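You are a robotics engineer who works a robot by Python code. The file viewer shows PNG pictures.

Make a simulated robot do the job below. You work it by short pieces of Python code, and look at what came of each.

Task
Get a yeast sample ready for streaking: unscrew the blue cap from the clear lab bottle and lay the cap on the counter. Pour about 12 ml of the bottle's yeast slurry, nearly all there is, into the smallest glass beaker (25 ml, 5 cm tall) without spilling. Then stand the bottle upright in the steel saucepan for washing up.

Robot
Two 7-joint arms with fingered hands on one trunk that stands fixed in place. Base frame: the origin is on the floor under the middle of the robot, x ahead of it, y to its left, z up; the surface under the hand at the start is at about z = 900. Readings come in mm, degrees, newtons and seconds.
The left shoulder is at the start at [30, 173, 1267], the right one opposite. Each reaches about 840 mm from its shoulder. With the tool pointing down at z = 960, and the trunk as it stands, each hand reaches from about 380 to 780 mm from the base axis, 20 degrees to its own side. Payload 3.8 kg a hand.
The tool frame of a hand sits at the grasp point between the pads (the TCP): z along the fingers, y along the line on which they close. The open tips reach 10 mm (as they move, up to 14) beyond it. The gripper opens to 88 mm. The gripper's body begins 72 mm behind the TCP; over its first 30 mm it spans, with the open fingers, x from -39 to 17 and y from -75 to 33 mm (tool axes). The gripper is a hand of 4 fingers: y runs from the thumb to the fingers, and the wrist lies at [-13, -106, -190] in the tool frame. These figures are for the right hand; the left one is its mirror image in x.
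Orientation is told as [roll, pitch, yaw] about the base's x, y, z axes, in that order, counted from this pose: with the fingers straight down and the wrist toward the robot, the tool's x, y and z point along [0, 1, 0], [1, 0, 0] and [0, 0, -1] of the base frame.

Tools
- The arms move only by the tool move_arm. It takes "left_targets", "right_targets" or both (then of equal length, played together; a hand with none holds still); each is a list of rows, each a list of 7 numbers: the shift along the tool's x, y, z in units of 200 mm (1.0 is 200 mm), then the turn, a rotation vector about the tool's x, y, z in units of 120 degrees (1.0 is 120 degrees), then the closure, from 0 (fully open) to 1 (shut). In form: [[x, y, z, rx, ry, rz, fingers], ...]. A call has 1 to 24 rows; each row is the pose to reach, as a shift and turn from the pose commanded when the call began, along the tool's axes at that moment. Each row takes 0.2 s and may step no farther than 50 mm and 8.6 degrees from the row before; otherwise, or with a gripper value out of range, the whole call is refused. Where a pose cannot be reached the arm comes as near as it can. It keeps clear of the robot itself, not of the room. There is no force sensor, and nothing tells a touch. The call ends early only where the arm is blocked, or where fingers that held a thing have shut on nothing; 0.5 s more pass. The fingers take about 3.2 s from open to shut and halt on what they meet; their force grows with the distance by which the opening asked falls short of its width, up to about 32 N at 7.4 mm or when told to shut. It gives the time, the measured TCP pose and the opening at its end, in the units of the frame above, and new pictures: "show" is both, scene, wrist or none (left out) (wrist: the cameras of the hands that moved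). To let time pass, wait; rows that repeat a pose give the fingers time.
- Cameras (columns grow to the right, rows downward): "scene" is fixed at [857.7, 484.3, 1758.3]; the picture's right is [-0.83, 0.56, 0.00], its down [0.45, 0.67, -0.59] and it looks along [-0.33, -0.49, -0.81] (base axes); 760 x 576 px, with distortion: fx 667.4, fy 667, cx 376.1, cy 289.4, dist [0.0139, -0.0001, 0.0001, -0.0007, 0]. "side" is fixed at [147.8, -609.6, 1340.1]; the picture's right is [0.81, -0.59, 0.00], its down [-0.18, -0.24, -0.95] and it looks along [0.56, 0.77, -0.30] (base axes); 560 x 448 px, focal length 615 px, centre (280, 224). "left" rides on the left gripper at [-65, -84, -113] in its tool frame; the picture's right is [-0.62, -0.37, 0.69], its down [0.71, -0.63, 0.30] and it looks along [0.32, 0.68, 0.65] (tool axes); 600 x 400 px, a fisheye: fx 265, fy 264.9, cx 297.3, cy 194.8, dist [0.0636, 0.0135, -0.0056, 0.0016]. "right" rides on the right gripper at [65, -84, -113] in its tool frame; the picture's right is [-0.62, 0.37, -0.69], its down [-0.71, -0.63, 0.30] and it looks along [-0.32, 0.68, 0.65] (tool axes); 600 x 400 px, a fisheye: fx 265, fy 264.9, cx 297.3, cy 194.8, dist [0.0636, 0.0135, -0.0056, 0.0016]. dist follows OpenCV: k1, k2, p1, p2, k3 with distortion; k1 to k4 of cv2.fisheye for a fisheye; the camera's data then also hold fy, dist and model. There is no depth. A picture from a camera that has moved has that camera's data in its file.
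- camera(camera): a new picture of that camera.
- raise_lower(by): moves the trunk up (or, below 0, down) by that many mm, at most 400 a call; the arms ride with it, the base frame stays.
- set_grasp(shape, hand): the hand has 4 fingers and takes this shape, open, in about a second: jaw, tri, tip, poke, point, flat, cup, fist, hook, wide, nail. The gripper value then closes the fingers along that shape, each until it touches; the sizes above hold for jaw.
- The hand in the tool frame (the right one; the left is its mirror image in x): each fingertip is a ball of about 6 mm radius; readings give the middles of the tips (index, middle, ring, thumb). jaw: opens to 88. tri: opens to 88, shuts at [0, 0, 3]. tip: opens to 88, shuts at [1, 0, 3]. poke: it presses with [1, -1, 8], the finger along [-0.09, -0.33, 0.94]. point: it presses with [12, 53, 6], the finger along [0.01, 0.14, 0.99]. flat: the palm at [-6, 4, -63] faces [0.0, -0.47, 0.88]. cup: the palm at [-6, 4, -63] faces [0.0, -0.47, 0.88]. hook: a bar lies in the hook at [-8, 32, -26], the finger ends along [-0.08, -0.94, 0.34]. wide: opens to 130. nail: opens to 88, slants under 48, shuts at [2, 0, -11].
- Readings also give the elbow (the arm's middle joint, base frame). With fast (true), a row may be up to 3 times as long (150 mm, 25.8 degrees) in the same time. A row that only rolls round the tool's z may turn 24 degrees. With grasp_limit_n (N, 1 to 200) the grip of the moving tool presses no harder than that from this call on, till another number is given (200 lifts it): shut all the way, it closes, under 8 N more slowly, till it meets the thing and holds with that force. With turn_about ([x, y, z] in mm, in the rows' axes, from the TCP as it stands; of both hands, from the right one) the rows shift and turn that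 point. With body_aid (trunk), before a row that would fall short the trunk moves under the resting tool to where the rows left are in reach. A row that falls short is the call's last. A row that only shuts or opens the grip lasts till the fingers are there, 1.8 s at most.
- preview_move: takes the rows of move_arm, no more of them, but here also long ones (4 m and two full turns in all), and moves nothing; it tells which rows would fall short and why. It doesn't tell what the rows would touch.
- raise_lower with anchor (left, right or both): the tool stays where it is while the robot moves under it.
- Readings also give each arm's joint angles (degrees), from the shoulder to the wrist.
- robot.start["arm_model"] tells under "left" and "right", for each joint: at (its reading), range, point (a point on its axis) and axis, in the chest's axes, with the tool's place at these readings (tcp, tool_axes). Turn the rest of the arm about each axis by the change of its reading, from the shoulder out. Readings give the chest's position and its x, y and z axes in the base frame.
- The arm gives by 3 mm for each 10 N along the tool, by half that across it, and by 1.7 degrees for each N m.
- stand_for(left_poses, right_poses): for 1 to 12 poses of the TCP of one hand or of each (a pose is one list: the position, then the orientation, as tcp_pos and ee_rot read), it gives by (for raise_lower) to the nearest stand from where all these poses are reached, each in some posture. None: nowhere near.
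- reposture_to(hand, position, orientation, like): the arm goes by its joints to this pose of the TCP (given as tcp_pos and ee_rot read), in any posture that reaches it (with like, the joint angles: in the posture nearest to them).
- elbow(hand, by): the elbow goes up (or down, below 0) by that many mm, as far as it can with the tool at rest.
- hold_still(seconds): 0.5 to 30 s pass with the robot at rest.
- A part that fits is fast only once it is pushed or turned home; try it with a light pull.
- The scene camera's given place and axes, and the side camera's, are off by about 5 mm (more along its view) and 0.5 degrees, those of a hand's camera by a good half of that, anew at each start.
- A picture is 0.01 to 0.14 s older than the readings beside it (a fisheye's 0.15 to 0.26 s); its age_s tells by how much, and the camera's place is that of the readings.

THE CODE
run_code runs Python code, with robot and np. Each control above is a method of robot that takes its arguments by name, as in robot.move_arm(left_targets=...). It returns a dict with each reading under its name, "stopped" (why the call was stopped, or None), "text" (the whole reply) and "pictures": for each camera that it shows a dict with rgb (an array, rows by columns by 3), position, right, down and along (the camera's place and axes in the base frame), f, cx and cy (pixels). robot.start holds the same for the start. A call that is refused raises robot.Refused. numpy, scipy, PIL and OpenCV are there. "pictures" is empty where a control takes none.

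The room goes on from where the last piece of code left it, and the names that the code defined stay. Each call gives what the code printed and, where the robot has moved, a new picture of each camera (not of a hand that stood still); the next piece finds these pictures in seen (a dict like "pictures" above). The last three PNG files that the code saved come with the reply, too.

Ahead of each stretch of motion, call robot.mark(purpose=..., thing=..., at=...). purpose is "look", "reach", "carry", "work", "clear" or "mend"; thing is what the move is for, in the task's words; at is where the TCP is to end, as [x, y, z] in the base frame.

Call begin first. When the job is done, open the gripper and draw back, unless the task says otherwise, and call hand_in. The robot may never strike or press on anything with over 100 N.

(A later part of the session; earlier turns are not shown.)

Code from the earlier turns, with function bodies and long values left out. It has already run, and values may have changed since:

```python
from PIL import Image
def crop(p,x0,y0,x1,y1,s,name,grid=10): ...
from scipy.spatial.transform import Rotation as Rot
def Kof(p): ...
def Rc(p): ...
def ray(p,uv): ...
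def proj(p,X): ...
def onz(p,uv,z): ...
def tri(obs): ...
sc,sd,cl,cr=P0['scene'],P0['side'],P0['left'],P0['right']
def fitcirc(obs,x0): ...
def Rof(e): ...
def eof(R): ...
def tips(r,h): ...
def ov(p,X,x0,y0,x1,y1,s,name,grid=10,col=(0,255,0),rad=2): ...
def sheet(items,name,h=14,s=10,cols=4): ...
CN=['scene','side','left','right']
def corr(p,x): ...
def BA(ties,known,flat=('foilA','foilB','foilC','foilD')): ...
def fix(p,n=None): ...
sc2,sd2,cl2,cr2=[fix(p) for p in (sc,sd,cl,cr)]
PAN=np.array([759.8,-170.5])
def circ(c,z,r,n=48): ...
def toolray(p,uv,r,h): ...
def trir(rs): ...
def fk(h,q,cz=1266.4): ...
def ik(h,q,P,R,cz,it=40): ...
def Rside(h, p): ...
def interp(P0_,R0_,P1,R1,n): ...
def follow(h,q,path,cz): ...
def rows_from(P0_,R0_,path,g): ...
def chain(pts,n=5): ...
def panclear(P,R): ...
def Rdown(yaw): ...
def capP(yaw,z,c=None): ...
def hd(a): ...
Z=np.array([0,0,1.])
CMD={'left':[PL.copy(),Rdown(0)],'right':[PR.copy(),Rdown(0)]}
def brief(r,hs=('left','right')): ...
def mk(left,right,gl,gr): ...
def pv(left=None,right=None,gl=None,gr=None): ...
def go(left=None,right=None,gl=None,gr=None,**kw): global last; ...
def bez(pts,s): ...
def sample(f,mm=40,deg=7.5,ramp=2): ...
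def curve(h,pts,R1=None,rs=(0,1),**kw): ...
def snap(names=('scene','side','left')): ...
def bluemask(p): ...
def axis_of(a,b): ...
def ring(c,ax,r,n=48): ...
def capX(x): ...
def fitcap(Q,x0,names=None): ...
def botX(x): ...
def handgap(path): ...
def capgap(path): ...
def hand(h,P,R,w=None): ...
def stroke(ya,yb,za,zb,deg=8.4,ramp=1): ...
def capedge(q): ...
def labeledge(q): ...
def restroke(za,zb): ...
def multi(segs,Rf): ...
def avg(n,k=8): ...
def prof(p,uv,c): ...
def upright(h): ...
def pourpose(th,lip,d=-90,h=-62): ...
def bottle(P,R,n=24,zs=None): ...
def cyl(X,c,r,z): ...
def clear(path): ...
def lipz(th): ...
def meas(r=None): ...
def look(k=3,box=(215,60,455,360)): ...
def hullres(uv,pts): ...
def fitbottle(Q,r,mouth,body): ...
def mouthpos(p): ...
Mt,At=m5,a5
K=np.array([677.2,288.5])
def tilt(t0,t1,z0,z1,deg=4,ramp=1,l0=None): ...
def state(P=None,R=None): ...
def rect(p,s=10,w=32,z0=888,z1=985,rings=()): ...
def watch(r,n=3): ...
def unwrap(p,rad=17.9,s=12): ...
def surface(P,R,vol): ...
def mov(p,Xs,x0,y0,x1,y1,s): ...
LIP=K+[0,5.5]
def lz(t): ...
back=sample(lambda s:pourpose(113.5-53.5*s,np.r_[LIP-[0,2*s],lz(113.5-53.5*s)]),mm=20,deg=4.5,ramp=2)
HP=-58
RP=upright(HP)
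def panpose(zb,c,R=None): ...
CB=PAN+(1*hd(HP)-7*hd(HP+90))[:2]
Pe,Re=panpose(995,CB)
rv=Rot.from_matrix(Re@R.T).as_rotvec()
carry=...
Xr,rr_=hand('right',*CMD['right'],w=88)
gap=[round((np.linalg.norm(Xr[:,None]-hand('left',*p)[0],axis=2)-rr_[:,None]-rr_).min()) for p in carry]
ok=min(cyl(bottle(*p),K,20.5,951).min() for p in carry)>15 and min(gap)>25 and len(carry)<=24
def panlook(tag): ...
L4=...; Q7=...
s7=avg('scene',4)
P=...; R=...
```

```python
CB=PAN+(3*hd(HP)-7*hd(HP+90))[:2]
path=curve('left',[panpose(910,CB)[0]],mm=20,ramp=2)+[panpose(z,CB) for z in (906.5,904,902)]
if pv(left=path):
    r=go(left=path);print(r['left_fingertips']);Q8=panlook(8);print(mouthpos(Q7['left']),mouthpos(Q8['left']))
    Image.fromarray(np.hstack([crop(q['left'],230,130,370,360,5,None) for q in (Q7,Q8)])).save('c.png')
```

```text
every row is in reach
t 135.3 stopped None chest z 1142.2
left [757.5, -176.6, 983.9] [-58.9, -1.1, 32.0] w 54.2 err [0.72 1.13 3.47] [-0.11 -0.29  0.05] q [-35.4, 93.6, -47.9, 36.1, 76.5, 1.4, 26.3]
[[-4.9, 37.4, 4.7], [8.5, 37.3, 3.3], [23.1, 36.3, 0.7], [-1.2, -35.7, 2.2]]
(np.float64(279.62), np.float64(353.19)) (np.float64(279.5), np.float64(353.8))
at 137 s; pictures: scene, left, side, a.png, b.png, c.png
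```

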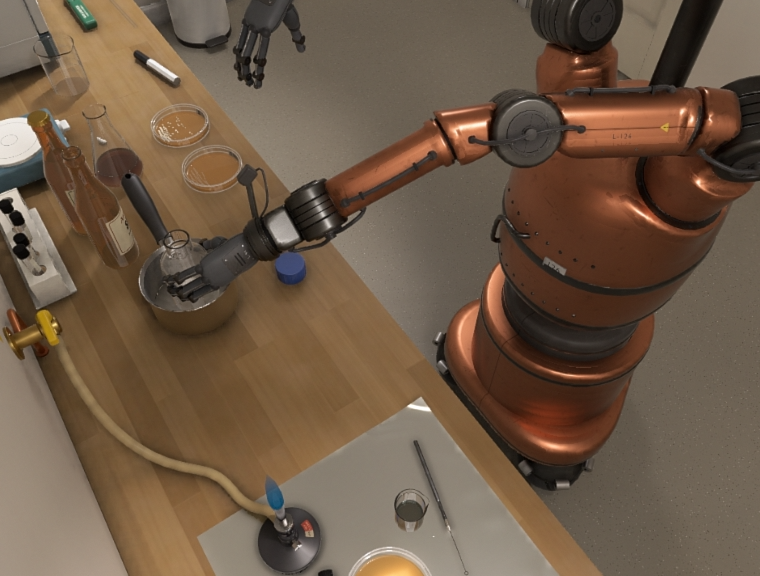

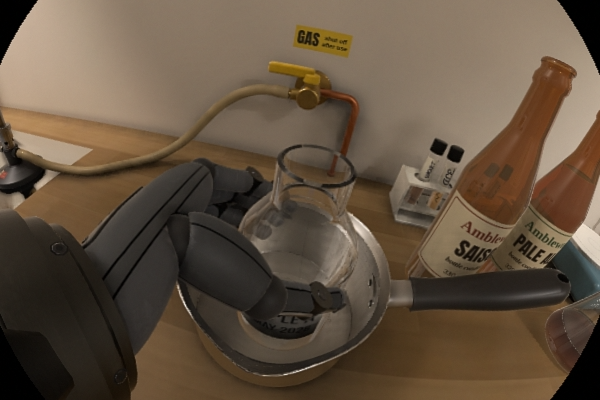

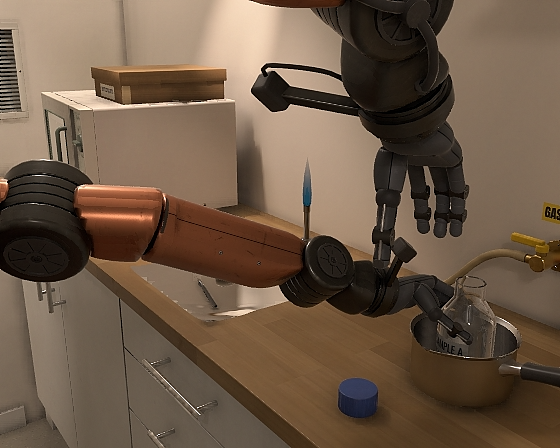

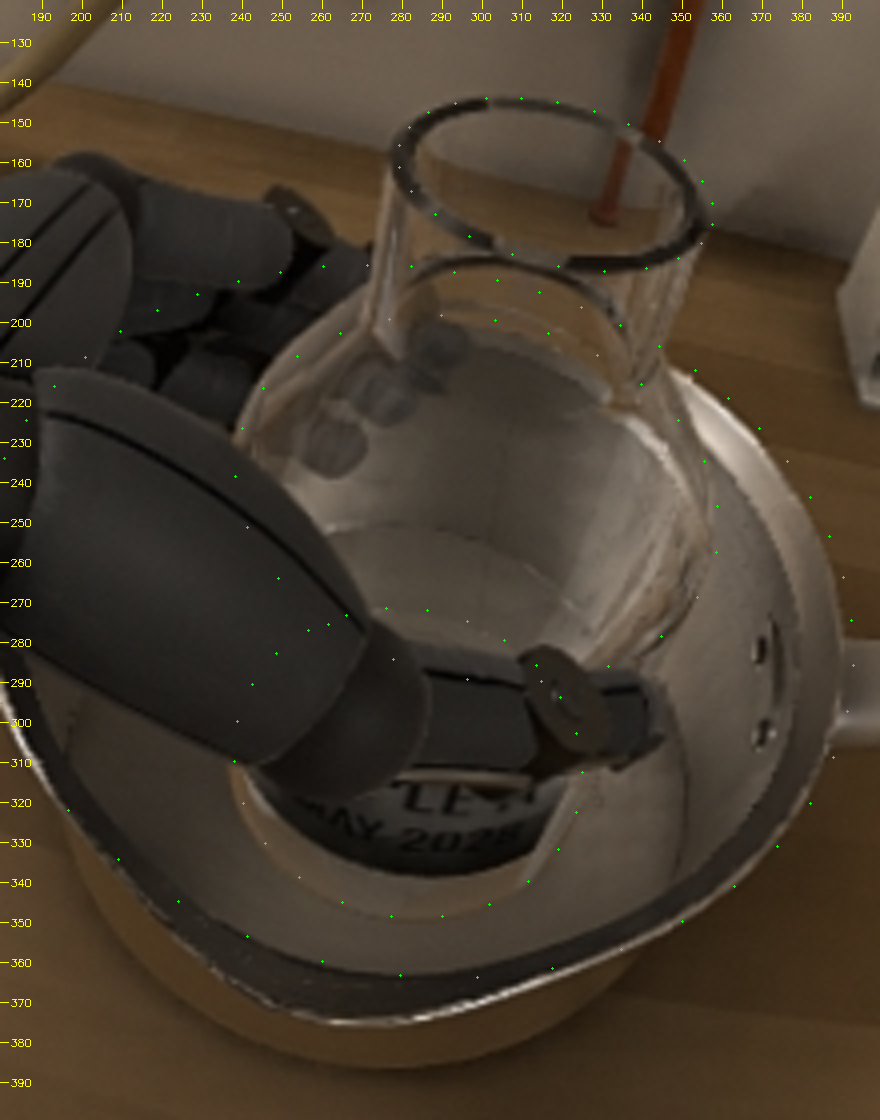

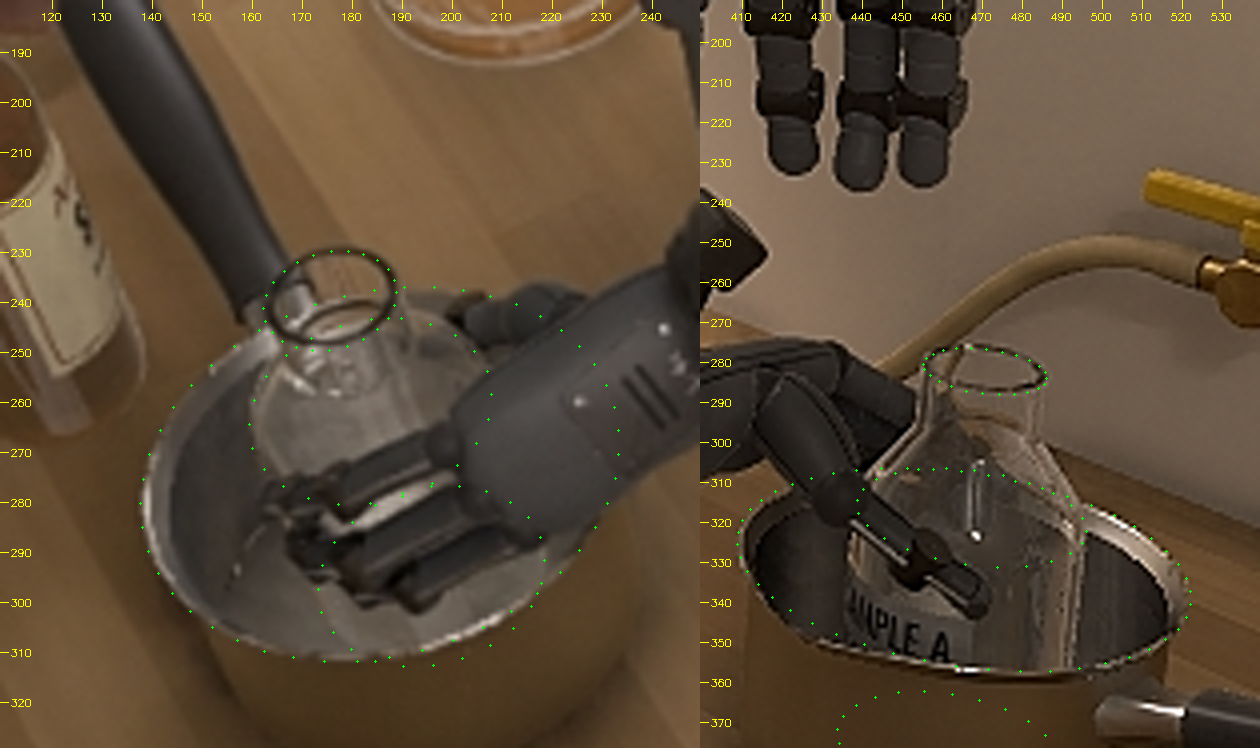

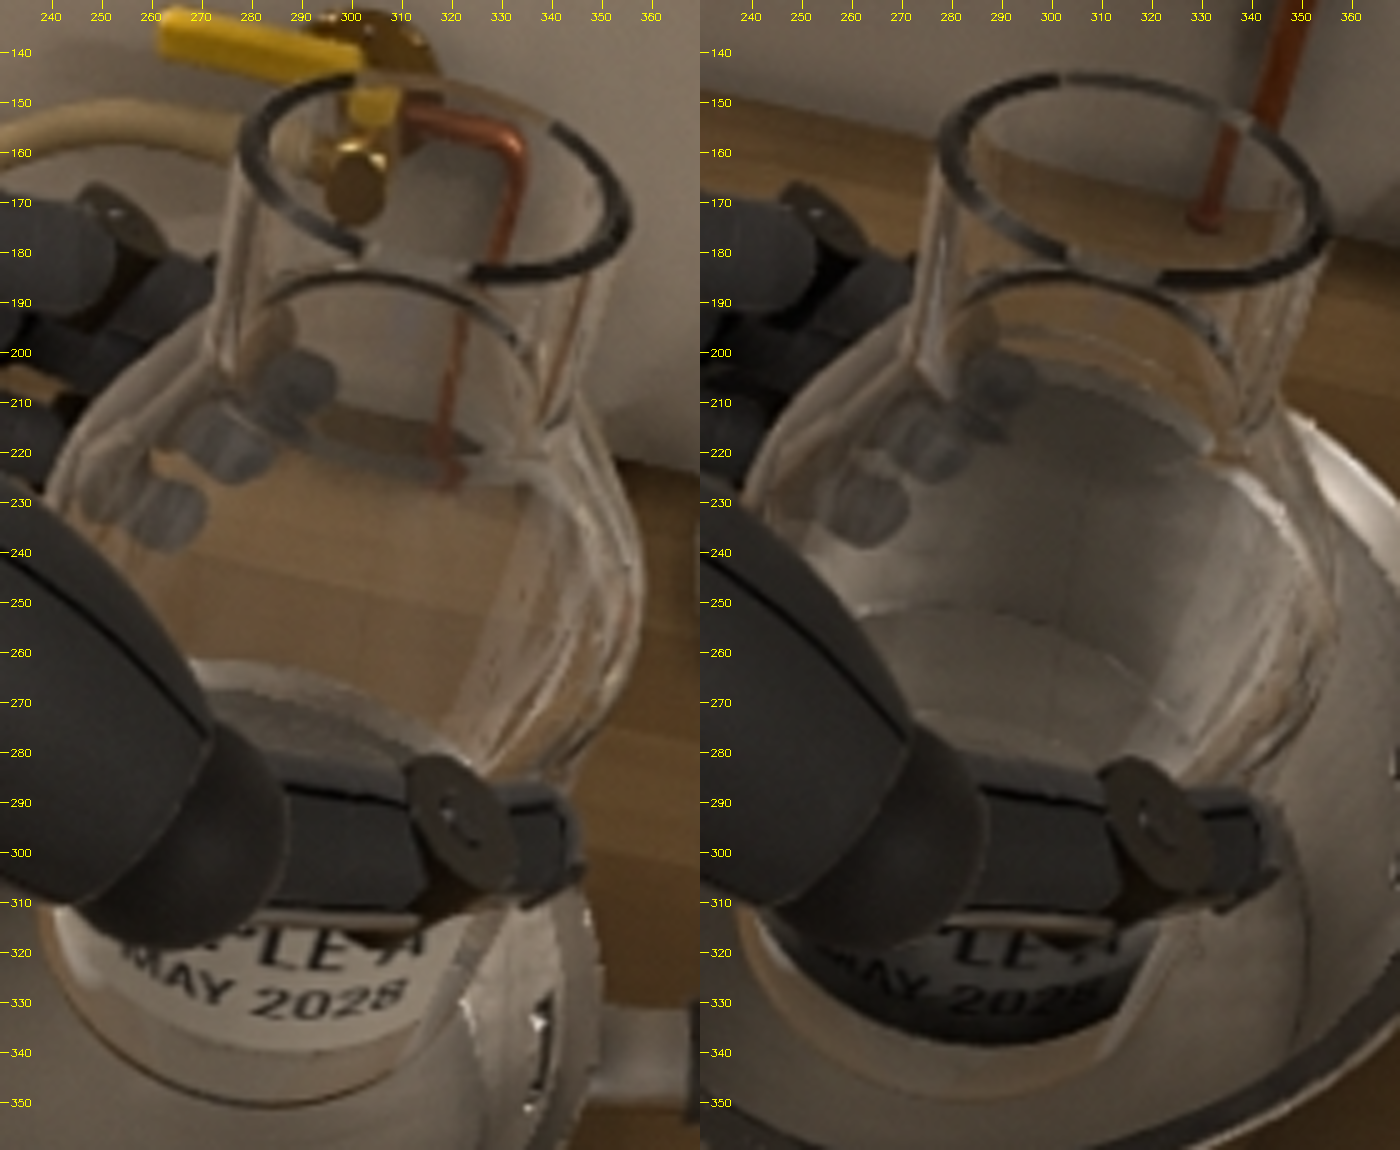

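```python
P,R=CMD['left'];E=np.array([620.,40,1120])
path=[(P+Z*2,R),(P+Z*2,R)]+curve('left',[P-50*hd(HP)+60*Z,P-120*hd(HP)+115*Z,E],mm=34,ramp=3)
o=[]
for p in path:
    X,r_=hand('left',*p,88);Xb=bottle(P+Z*3,R,48)
    o.append((round(panclear(*p)[0]),round((np.linalg.norm(X[:,None]-Xb,axis=2).min(1)-r_).min()),round((np.linalg.norm(Xr[:,None]-X,axis=2)-rr_[:,None]-r_).min())))
print(o)
if min(min(x) for x in o)>3 and pv(left=path):
    robot.mark(purpose='clear',thing='clear lab bottle',at=E.tolist())
    r=go(left=path,gl=[1]+[0]*(len(path)-1))
    Q9={n:avg(n,2) for n in CN}
    X=np.r_[circ(CB,1039.5,18.3),circ(CB,990,34.8),circ(PAN,972.3,69.5)]
    a=ov(Q9['scene'],X,110,190,250,340,5,None,rad=1);b=ov(Q9['side'],X,320,240,540,427,4,None,rad=1);Image.fromarray(np.hstack([a[:748],b])).save('a.png')
    d=np.abs(Q9['scene']['rgb'].astype(int)-sc['rgb']).clip(0,63).astype(np.uint8)*4;Image.fromarray(d).save('b.png')
```

```text
[(10, 4, 103), (10, 4, 103), (10, 6, 102), (15, 11, 101), (24, 25, 105), (41, 48, 116), (66, 73, 134), (94, 102, 156), (123, 133, 181), (153, 165, 209), (182, 197, 228), (204, 221, 244), (219, 237, 256), (226, 245, 263)]
every row is in reach
t 143.9 stopped None chest z 1142.2
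left [618.4, 39.4, 1121.1] [-58.6, -0.8, 32.2] w 85.2 err [-1.6 -0.6  1.1] [-0.02  0.12  0.25] q [-3.6, 31.9, 7.4, 109.6, 11.9, -23.9, 34.5]
at 147 s; pictures: scene, left, side, a.png, b.png
```

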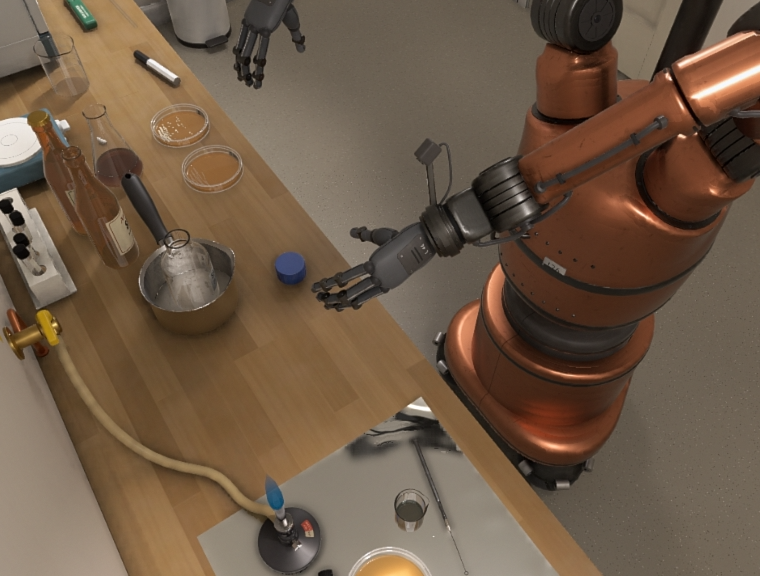

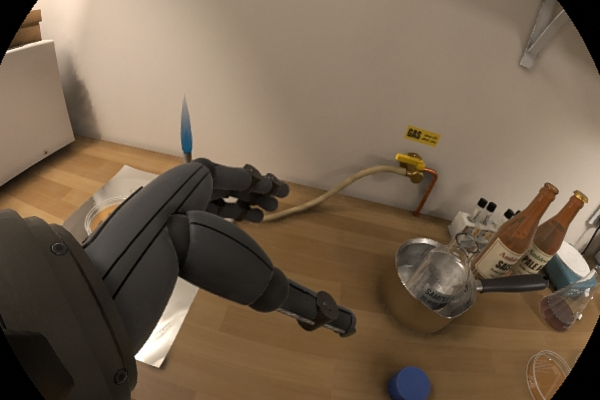

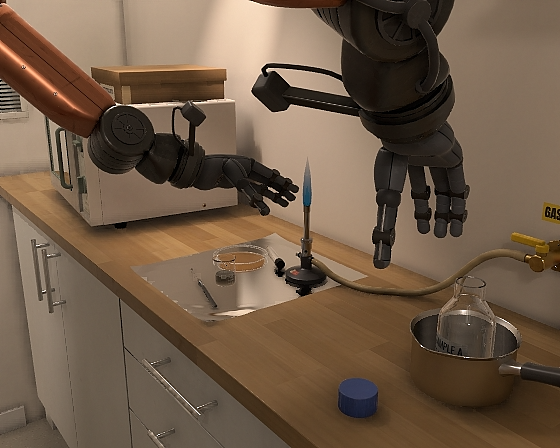

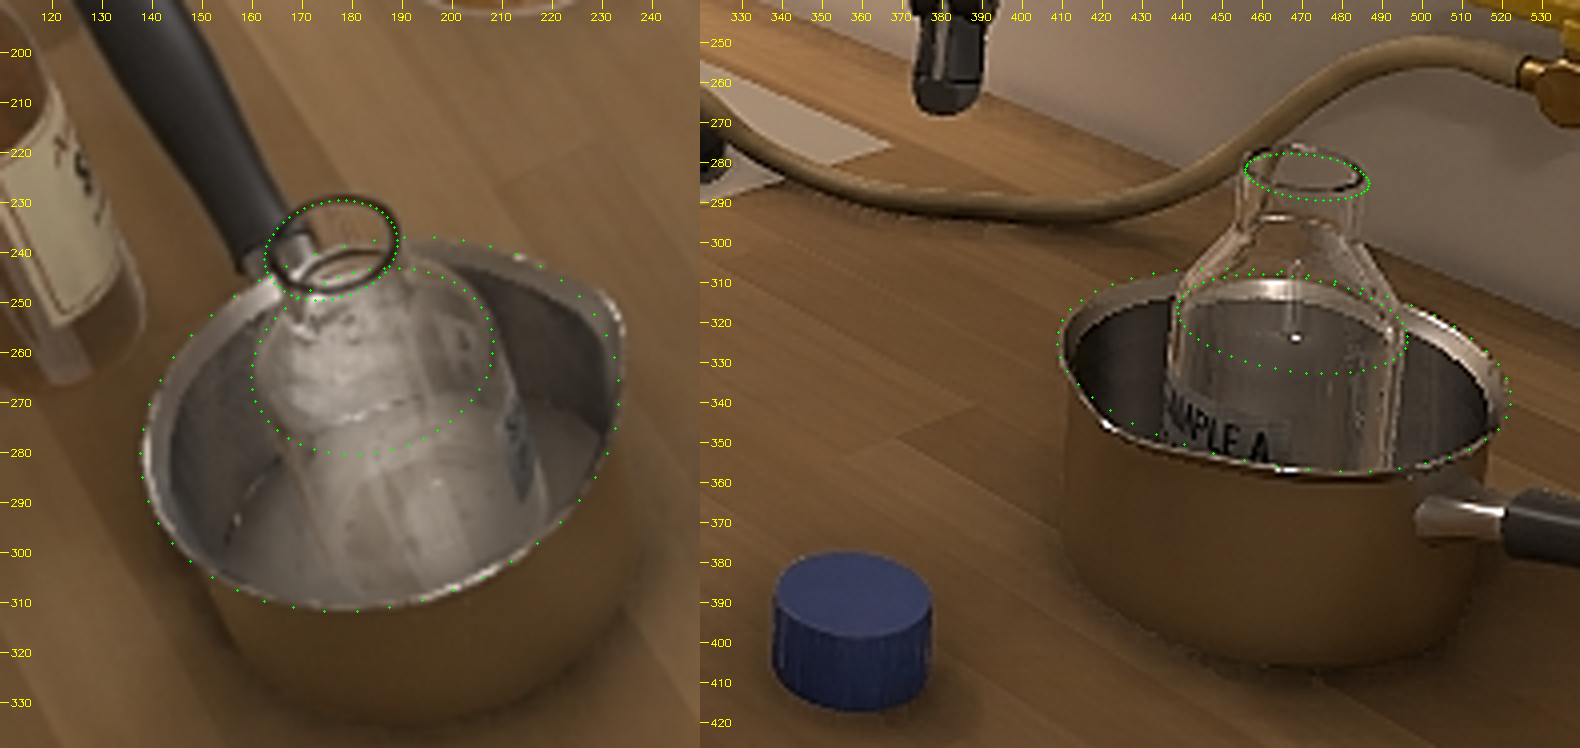

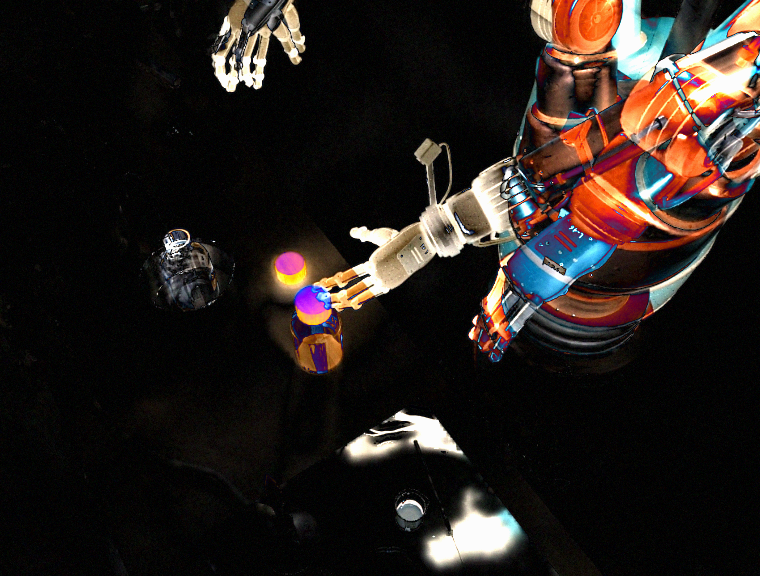

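Request:
hand_in()

```text
Handed in.
```

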